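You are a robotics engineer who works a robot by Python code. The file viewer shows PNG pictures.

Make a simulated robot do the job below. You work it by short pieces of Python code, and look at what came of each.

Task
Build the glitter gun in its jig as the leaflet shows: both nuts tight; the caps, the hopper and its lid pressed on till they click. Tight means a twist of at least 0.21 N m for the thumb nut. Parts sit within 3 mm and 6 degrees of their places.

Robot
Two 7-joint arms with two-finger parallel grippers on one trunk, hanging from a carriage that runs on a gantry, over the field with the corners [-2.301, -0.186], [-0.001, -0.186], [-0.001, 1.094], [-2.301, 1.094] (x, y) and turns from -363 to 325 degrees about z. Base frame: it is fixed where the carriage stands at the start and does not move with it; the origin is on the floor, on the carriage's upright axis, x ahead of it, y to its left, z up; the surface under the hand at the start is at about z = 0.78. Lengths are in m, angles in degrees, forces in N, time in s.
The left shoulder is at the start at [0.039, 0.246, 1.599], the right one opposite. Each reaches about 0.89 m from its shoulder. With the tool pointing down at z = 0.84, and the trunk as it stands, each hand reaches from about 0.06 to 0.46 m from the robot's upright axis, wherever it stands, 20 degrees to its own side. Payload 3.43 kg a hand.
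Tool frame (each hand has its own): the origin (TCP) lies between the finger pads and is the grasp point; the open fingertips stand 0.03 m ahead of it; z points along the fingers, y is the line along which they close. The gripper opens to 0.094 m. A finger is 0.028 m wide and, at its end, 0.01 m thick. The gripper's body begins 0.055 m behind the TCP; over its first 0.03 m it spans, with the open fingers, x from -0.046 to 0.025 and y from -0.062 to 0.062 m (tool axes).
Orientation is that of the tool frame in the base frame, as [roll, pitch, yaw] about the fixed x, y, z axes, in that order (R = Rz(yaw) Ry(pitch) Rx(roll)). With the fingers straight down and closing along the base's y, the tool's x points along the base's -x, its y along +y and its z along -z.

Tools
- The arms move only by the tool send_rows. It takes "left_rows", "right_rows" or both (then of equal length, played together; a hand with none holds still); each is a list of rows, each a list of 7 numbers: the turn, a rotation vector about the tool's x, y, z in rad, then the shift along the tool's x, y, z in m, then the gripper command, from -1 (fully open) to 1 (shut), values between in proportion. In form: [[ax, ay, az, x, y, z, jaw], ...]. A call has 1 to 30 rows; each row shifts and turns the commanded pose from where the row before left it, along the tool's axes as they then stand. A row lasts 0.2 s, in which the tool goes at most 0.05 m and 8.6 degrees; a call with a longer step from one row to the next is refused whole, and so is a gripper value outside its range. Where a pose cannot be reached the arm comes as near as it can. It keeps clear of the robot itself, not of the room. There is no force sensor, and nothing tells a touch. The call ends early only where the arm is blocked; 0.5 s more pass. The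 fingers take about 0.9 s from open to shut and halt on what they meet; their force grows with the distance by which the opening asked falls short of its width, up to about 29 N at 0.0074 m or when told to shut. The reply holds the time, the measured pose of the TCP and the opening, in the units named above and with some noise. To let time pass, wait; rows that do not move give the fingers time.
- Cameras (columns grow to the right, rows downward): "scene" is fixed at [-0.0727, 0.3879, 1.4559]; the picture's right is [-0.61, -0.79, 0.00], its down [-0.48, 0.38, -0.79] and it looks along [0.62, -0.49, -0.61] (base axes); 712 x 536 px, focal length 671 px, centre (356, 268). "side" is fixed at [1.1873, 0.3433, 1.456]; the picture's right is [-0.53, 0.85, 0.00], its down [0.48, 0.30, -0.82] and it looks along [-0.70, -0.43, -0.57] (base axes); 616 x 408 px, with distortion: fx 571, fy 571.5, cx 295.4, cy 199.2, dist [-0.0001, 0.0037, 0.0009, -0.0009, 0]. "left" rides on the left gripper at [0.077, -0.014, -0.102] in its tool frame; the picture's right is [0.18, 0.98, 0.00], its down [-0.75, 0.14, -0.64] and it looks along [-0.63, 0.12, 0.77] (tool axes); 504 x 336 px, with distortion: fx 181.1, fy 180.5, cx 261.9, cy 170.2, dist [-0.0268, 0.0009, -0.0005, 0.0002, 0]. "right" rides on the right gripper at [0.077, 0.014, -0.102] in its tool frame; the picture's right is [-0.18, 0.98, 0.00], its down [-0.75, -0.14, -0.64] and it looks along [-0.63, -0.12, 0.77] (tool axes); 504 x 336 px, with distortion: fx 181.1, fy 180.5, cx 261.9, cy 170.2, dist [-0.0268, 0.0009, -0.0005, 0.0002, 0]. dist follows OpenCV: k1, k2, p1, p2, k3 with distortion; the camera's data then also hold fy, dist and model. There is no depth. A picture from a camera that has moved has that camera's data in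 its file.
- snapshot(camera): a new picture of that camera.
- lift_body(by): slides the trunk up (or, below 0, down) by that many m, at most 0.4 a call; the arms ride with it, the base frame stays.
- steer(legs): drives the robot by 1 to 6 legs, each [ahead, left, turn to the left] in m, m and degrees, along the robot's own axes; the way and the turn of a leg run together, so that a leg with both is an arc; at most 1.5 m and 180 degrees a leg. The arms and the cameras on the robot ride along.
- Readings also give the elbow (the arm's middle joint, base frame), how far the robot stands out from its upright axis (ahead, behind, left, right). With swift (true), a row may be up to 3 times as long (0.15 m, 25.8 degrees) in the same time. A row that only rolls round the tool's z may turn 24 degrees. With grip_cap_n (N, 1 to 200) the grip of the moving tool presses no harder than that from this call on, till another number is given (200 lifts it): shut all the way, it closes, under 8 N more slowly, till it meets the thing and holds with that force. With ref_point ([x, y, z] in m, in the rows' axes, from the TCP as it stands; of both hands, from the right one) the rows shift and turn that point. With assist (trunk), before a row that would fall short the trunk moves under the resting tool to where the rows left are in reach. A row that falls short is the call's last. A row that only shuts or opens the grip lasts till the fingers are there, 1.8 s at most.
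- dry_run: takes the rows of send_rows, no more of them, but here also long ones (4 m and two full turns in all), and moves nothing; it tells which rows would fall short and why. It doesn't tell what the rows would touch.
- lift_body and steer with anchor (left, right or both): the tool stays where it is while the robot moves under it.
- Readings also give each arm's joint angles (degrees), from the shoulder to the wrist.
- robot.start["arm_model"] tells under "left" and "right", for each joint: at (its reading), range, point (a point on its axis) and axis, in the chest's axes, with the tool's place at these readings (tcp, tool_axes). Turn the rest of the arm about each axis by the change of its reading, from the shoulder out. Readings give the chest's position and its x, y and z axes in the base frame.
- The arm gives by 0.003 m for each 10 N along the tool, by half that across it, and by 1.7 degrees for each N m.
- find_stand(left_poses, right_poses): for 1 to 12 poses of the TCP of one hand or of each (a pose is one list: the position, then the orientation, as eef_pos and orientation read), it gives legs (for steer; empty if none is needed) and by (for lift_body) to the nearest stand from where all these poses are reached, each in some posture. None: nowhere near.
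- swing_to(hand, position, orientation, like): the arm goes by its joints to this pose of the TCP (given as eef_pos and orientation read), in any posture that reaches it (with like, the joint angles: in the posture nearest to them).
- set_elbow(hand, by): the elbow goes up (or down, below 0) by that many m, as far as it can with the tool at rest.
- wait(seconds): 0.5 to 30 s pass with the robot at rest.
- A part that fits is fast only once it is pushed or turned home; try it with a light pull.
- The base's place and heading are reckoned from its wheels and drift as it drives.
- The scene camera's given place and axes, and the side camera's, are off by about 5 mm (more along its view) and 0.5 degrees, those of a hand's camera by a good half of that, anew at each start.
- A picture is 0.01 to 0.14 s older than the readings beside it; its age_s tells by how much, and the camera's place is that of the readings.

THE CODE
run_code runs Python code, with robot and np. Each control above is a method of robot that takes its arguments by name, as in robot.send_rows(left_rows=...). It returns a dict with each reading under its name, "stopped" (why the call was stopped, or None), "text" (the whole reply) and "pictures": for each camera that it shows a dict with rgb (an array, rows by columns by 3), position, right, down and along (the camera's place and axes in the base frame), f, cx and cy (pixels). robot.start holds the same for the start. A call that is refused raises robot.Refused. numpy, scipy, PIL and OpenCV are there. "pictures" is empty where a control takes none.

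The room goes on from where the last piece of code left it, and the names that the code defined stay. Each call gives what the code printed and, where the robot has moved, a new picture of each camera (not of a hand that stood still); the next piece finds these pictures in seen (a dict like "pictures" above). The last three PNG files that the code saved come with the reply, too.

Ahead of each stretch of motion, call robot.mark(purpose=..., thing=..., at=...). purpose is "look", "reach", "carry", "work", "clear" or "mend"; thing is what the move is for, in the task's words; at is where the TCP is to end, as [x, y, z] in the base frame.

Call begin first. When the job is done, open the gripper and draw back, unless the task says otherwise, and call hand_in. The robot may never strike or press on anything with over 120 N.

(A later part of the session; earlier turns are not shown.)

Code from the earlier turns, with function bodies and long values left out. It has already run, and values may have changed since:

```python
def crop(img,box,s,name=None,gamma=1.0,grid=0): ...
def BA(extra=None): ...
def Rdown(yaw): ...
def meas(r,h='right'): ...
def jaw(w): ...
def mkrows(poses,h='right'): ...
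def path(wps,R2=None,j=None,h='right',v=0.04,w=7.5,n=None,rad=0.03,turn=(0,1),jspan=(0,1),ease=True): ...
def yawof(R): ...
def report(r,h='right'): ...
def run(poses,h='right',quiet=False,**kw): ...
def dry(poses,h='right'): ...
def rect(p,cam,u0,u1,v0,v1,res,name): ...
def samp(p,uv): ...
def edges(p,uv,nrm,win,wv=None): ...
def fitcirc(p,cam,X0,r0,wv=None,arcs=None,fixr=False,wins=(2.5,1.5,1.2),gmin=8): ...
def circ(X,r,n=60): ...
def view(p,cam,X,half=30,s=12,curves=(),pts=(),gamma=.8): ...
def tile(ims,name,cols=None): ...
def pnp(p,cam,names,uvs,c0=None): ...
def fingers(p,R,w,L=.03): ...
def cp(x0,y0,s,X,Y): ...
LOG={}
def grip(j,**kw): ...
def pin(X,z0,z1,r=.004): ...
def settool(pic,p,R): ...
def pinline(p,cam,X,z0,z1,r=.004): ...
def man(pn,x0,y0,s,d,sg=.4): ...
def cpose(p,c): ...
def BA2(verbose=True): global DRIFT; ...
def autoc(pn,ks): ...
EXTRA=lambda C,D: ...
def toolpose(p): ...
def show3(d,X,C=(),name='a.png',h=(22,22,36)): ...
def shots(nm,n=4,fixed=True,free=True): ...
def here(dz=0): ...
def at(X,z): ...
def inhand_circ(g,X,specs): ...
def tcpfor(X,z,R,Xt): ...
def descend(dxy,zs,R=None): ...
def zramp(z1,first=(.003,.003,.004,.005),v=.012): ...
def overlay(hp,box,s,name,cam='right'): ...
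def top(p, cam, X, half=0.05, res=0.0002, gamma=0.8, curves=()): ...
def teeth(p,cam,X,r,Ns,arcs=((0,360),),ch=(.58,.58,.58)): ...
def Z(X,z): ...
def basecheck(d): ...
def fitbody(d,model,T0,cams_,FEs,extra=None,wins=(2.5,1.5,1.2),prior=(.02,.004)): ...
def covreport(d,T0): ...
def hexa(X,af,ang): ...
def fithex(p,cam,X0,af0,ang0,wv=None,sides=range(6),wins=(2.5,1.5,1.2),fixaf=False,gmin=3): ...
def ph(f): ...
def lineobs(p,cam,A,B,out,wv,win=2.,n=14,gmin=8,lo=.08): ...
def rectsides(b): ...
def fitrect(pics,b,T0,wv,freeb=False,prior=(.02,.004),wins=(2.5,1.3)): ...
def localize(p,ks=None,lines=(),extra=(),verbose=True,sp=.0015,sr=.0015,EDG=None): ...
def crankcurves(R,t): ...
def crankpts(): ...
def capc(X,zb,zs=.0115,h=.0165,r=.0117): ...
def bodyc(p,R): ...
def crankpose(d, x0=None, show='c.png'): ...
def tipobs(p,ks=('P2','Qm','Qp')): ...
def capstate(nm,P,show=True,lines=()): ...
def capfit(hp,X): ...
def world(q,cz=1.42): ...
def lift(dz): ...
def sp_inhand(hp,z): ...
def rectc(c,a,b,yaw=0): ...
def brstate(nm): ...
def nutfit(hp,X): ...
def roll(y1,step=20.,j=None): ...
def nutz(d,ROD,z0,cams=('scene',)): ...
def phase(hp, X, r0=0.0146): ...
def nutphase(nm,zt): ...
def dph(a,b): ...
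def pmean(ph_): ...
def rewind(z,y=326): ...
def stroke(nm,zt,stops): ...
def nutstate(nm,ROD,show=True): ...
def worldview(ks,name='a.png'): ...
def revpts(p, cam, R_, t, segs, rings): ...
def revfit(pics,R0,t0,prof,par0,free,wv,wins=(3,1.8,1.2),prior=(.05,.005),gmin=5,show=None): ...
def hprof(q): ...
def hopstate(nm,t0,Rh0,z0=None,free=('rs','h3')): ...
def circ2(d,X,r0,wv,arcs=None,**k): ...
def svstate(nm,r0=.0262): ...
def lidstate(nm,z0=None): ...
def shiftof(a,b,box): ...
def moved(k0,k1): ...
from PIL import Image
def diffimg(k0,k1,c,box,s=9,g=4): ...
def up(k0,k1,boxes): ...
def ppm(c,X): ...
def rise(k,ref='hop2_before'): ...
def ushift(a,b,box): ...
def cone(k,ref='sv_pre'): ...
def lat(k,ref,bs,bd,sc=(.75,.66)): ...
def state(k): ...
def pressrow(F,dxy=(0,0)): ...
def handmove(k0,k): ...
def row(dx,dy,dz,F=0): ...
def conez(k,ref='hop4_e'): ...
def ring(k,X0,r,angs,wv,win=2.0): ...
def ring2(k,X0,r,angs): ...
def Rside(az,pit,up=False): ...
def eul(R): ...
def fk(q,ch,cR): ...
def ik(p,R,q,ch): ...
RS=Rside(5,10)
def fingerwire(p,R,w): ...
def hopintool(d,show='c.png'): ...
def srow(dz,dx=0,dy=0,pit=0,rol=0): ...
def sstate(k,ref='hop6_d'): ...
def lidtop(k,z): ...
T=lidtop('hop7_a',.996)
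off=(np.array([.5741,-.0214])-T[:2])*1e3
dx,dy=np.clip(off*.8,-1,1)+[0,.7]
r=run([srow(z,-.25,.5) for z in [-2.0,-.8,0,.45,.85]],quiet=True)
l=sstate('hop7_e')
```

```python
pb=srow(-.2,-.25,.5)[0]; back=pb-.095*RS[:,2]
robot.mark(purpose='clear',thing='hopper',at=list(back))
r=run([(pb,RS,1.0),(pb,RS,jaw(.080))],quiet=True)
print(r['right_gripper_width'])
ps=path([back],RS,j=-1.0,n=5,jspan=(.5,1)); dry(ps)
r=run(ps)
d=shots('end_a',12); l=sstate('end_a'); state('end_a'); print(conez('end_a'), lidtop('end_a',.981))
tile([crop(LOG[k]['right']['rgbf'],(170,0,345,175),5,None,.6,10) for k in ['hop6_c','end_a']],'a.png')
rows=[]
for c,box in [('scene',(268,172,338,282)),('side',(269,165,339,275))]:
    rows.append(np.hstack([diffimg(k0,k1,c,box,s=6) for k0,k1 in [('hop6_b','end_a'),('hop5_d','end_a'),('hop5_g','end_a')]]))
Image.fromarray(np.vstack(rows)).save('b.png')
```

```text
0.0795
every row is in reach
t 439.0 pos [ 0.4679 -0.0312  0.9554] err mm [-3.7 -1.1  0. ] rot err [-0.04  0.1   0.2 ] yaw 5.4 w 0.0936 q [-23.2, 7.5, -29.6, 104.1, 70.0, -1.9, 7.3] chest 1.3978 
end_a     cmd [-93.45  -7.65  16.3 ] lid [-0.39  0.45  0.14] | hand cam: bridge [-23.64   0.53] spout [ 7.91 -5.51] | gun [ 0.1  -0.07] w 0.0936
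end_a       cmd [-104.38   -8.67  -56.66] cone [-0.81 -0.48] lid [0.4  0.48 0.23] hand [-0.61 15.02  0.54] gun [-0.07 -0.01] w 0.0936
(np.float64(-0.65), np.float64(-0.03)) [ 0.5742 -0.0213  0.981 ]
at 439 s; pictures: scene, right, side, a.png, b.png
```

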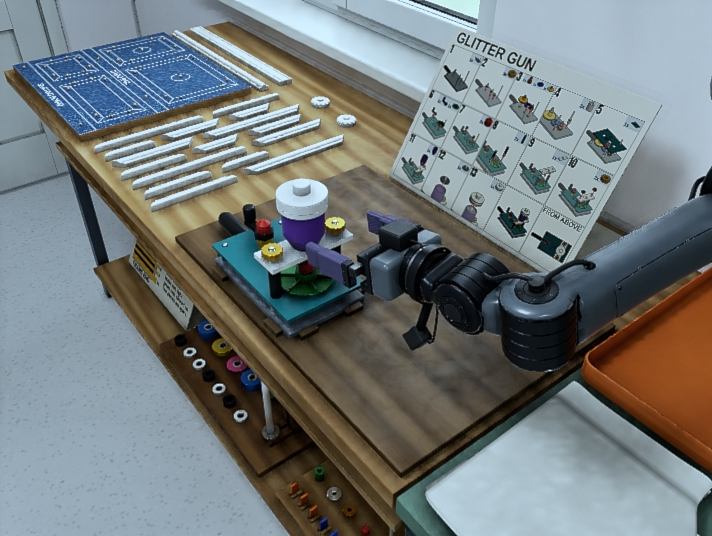

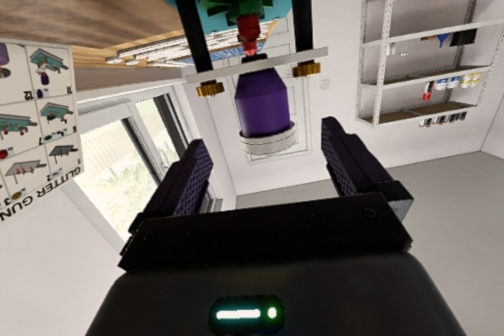

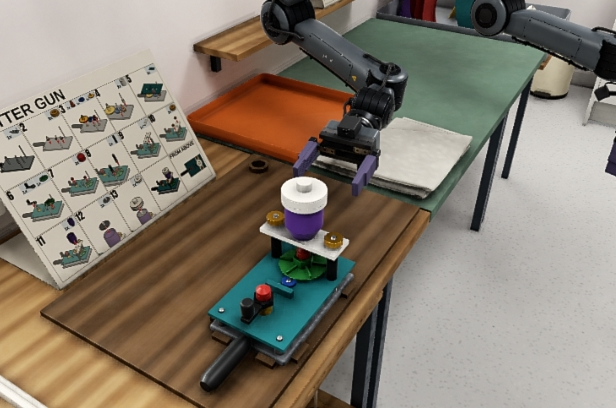

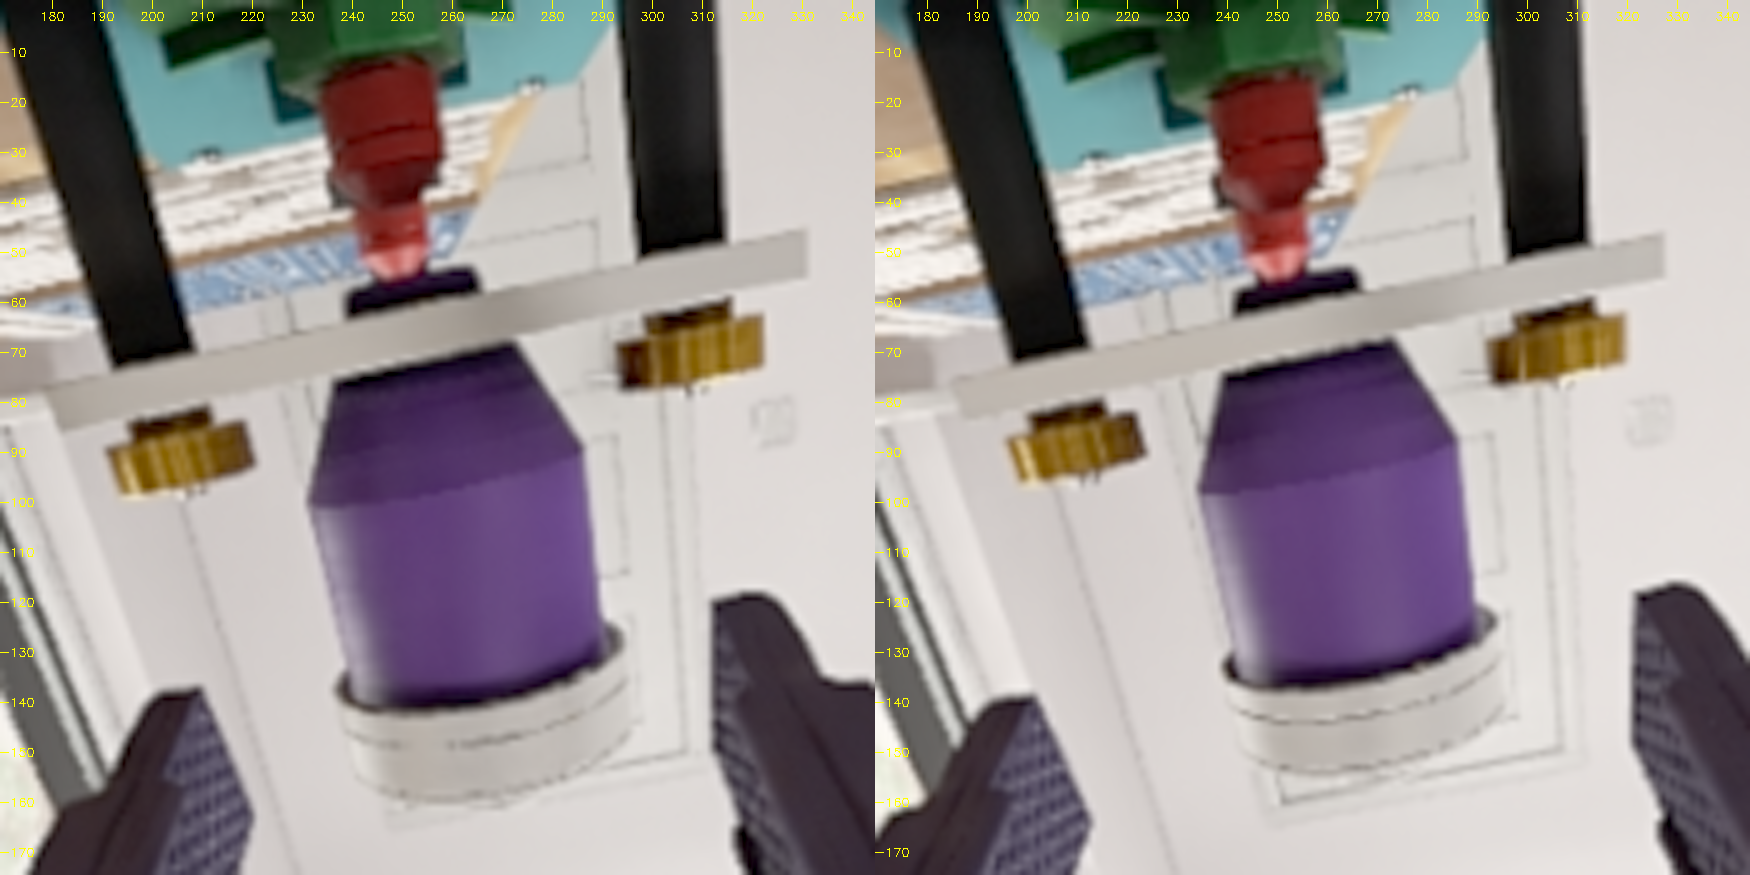

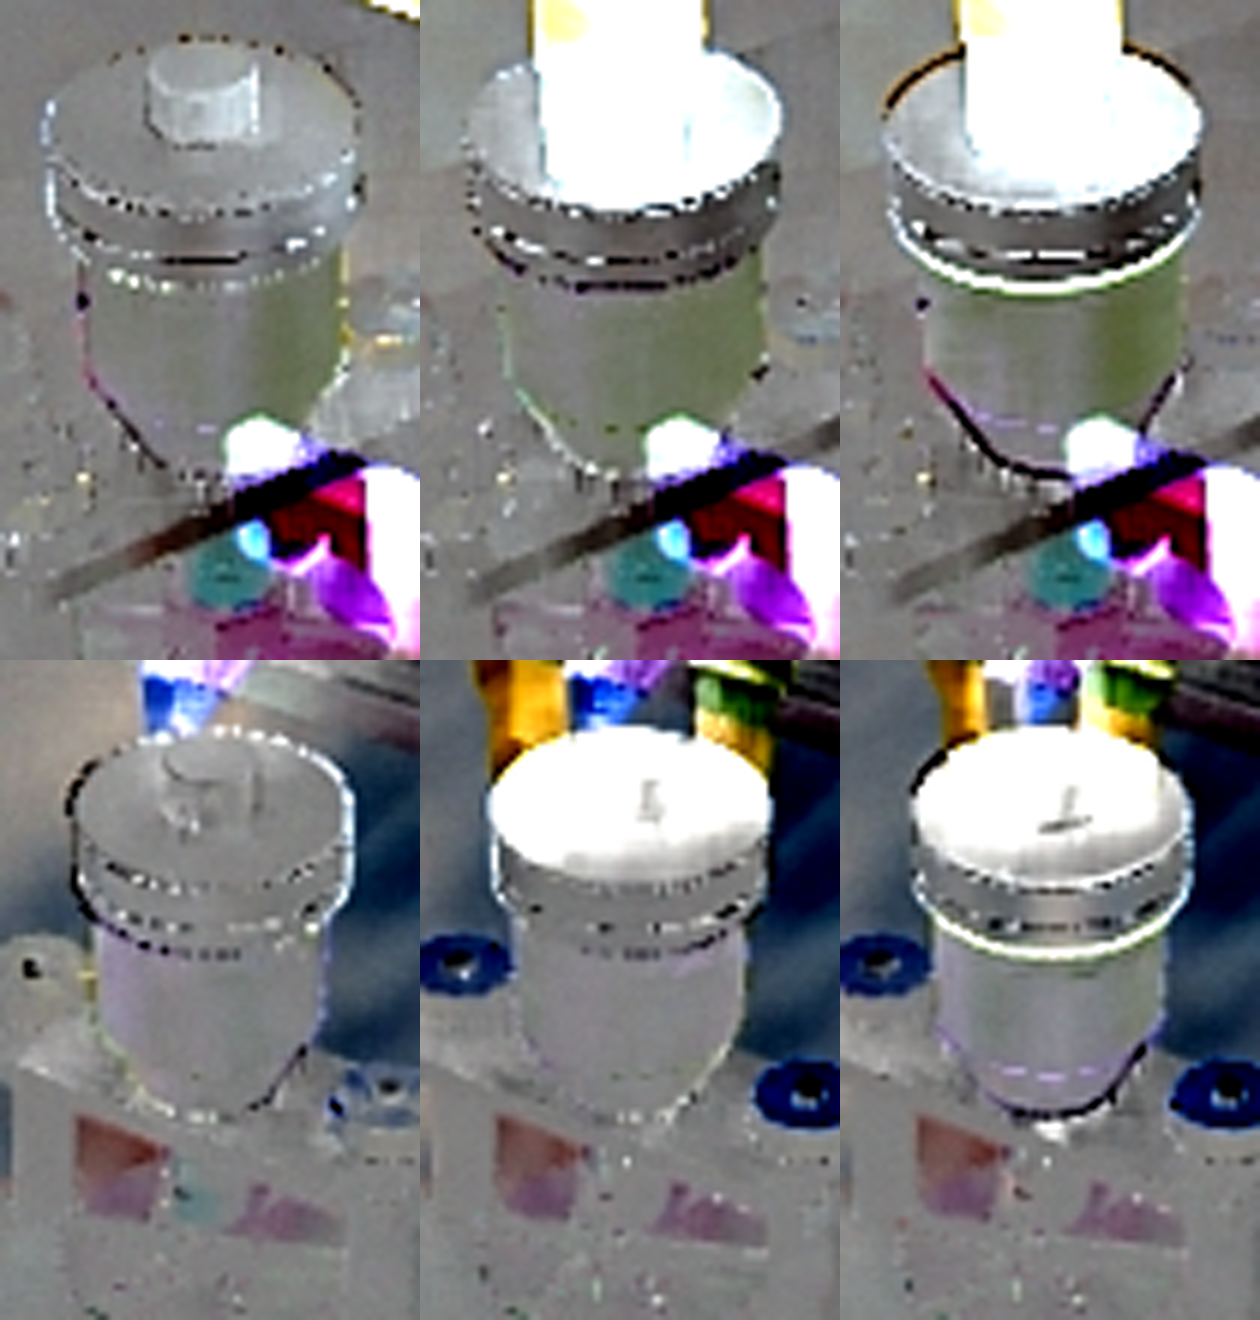

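```python
tg=here()+[-.035,-.005,.075]
robot.mark(purpose='clear',thing='glitter gun',at=list(tg))
ps=path([tg],RS,n=4); dry(ps)
r=run(ps)
d=shots('end_b',14); state('end_b'); print(conez('end_b'), lidtop('end_b',.981), r['left_gripper_width'], r['right_gripper_width'])
tile([crop(d['scene']['rgbf'],(195,165,385,345),5,None,.75,20),crop(d['side']['rgbf'],(185,170,375,400),4,None,.75,20)],'a.png') if False else None
crop(d['scene']['rgbf'],(195,165,385,345),6,'a.png',.75,20); crop(d['side']['rgbf'],(185,170,375,400),5,'b.png',.75,20)
crop(d['scene']['rgbf'],(480,190,590,285),10,'c.png',.9,20);
```

```text
every row is in reach
t 440.2 pos [ 0.4326 -0.0365  1.0309] err mm [-4.  -1.4  0.5] rot err [-0.08  0.09  0.11] yaw 5.5 w 0.0936 q [-31.5, 1.9, -29.8, 121.7, 67.4, 1.3, -8.1] chest 1.3989 
end_b       cmd [-139.38  -13.67   18.34] cone [0.15 0.11] lid [0.33 0.39 0.19] hand [ 24.55   0.8  -15.22] gun [-0.07 -0.01] w 0.0936
(np.float64(0.09), np.float64(-0.0)) [ 0.5742 -0.0213  0.981 ] 0.0939 0.0936
at 440 s; pictures: scene, right, side, a.png, b.png, c.png
```

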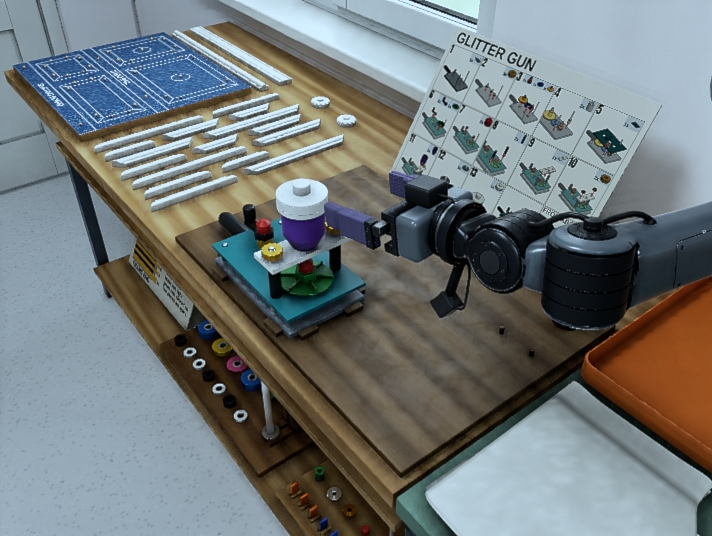

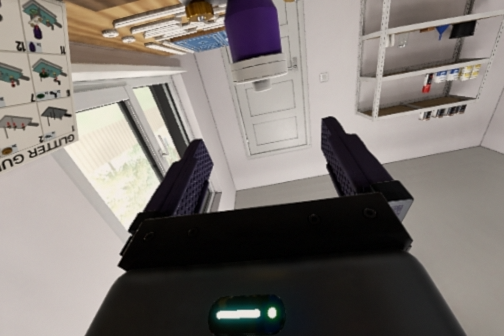

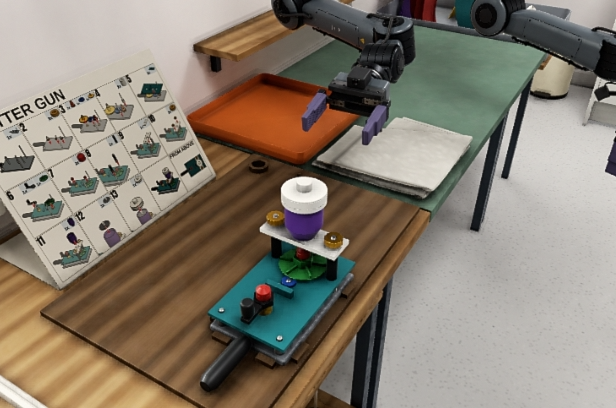

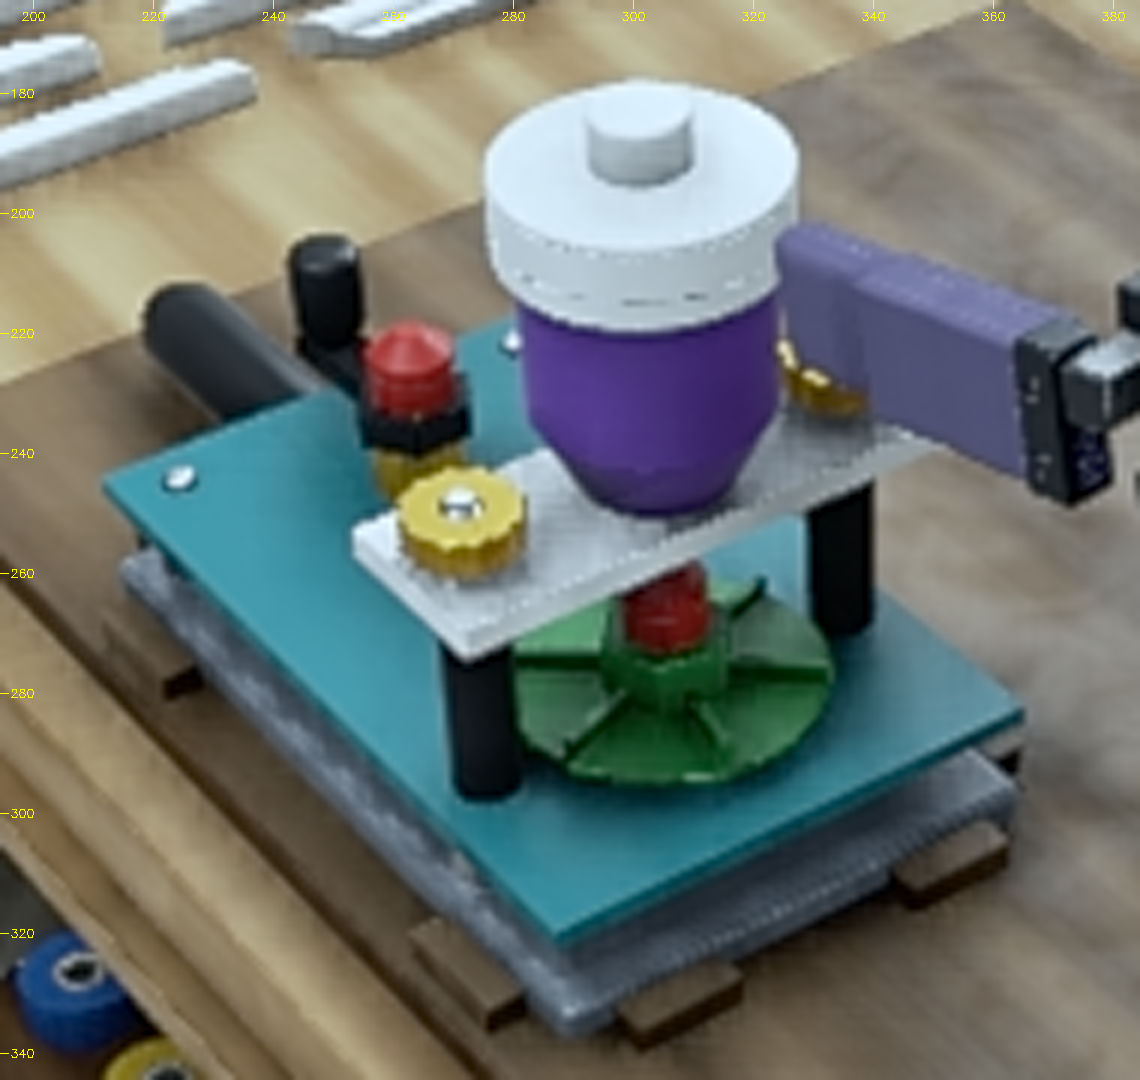

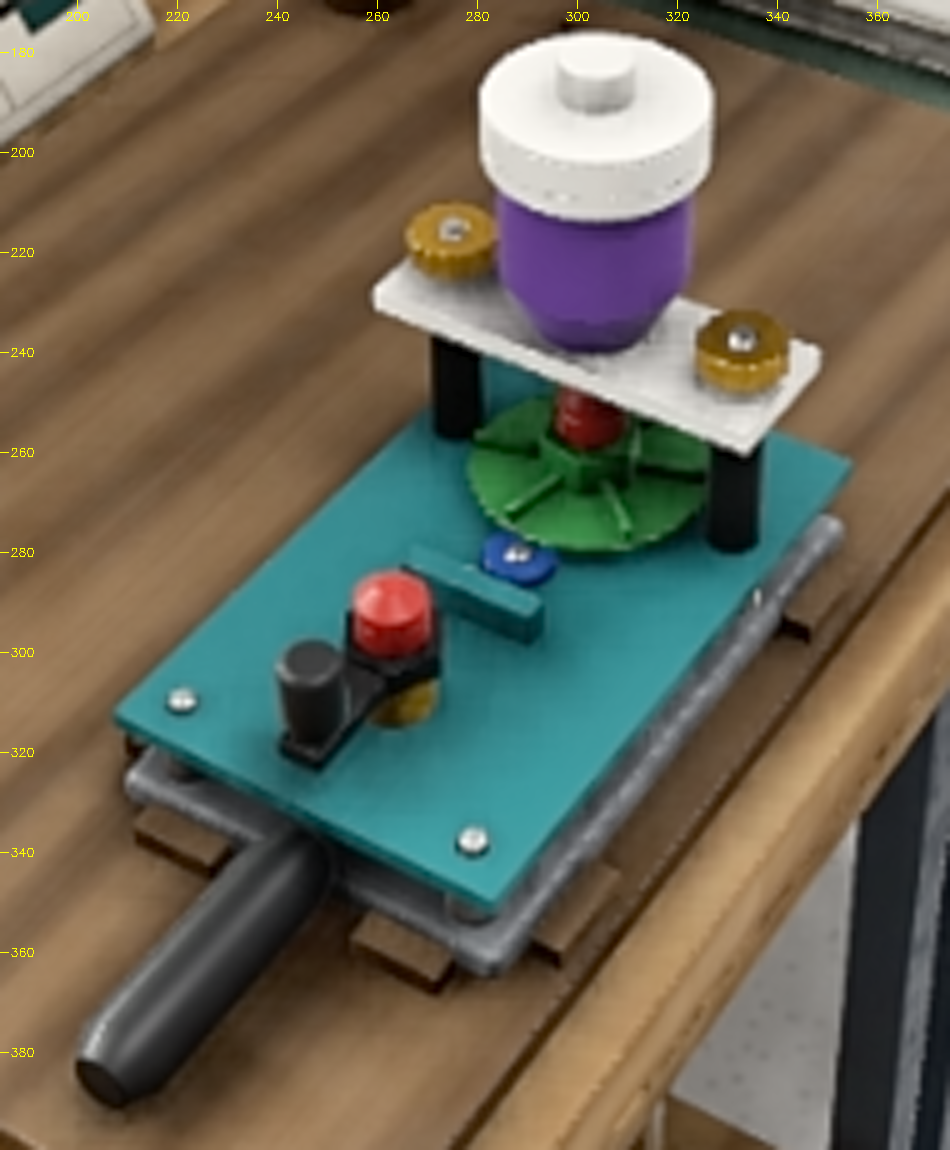

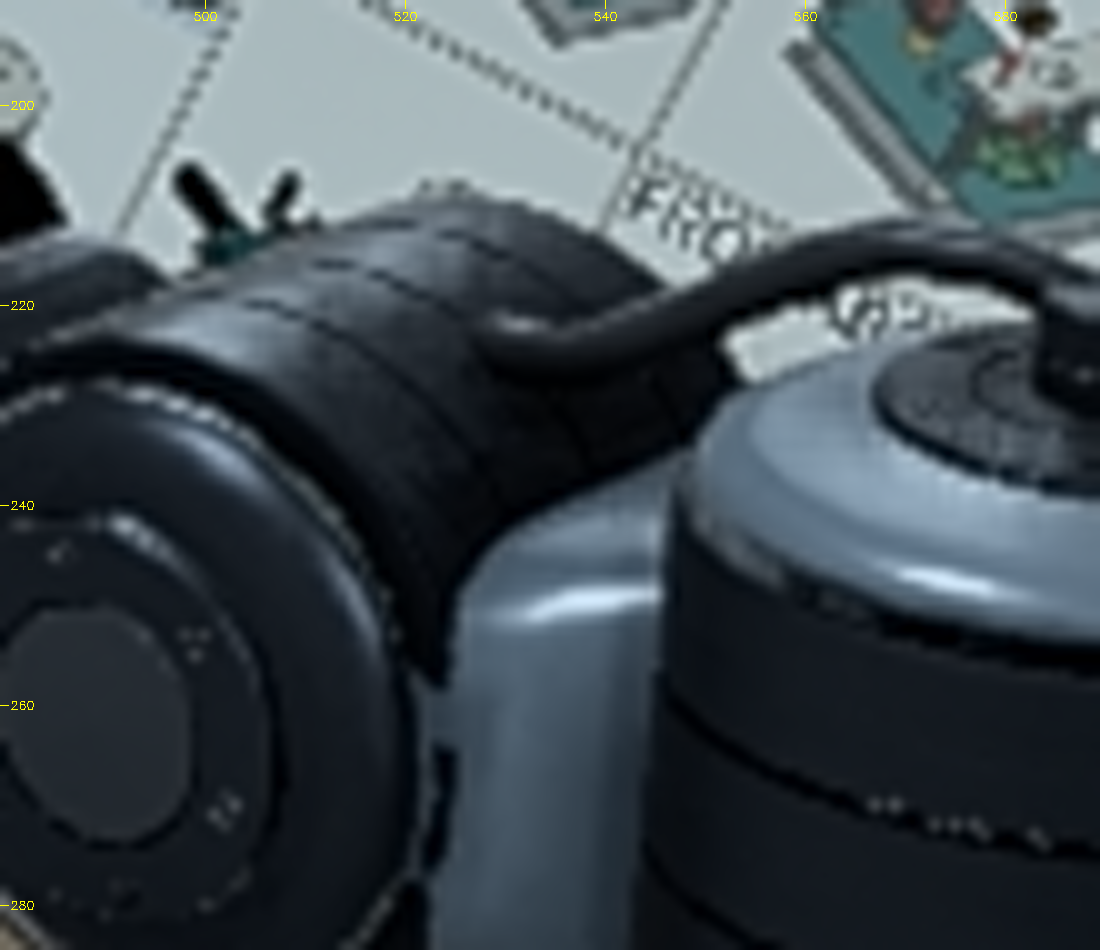

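Request:
hand_in()

```text
Handed in.
```

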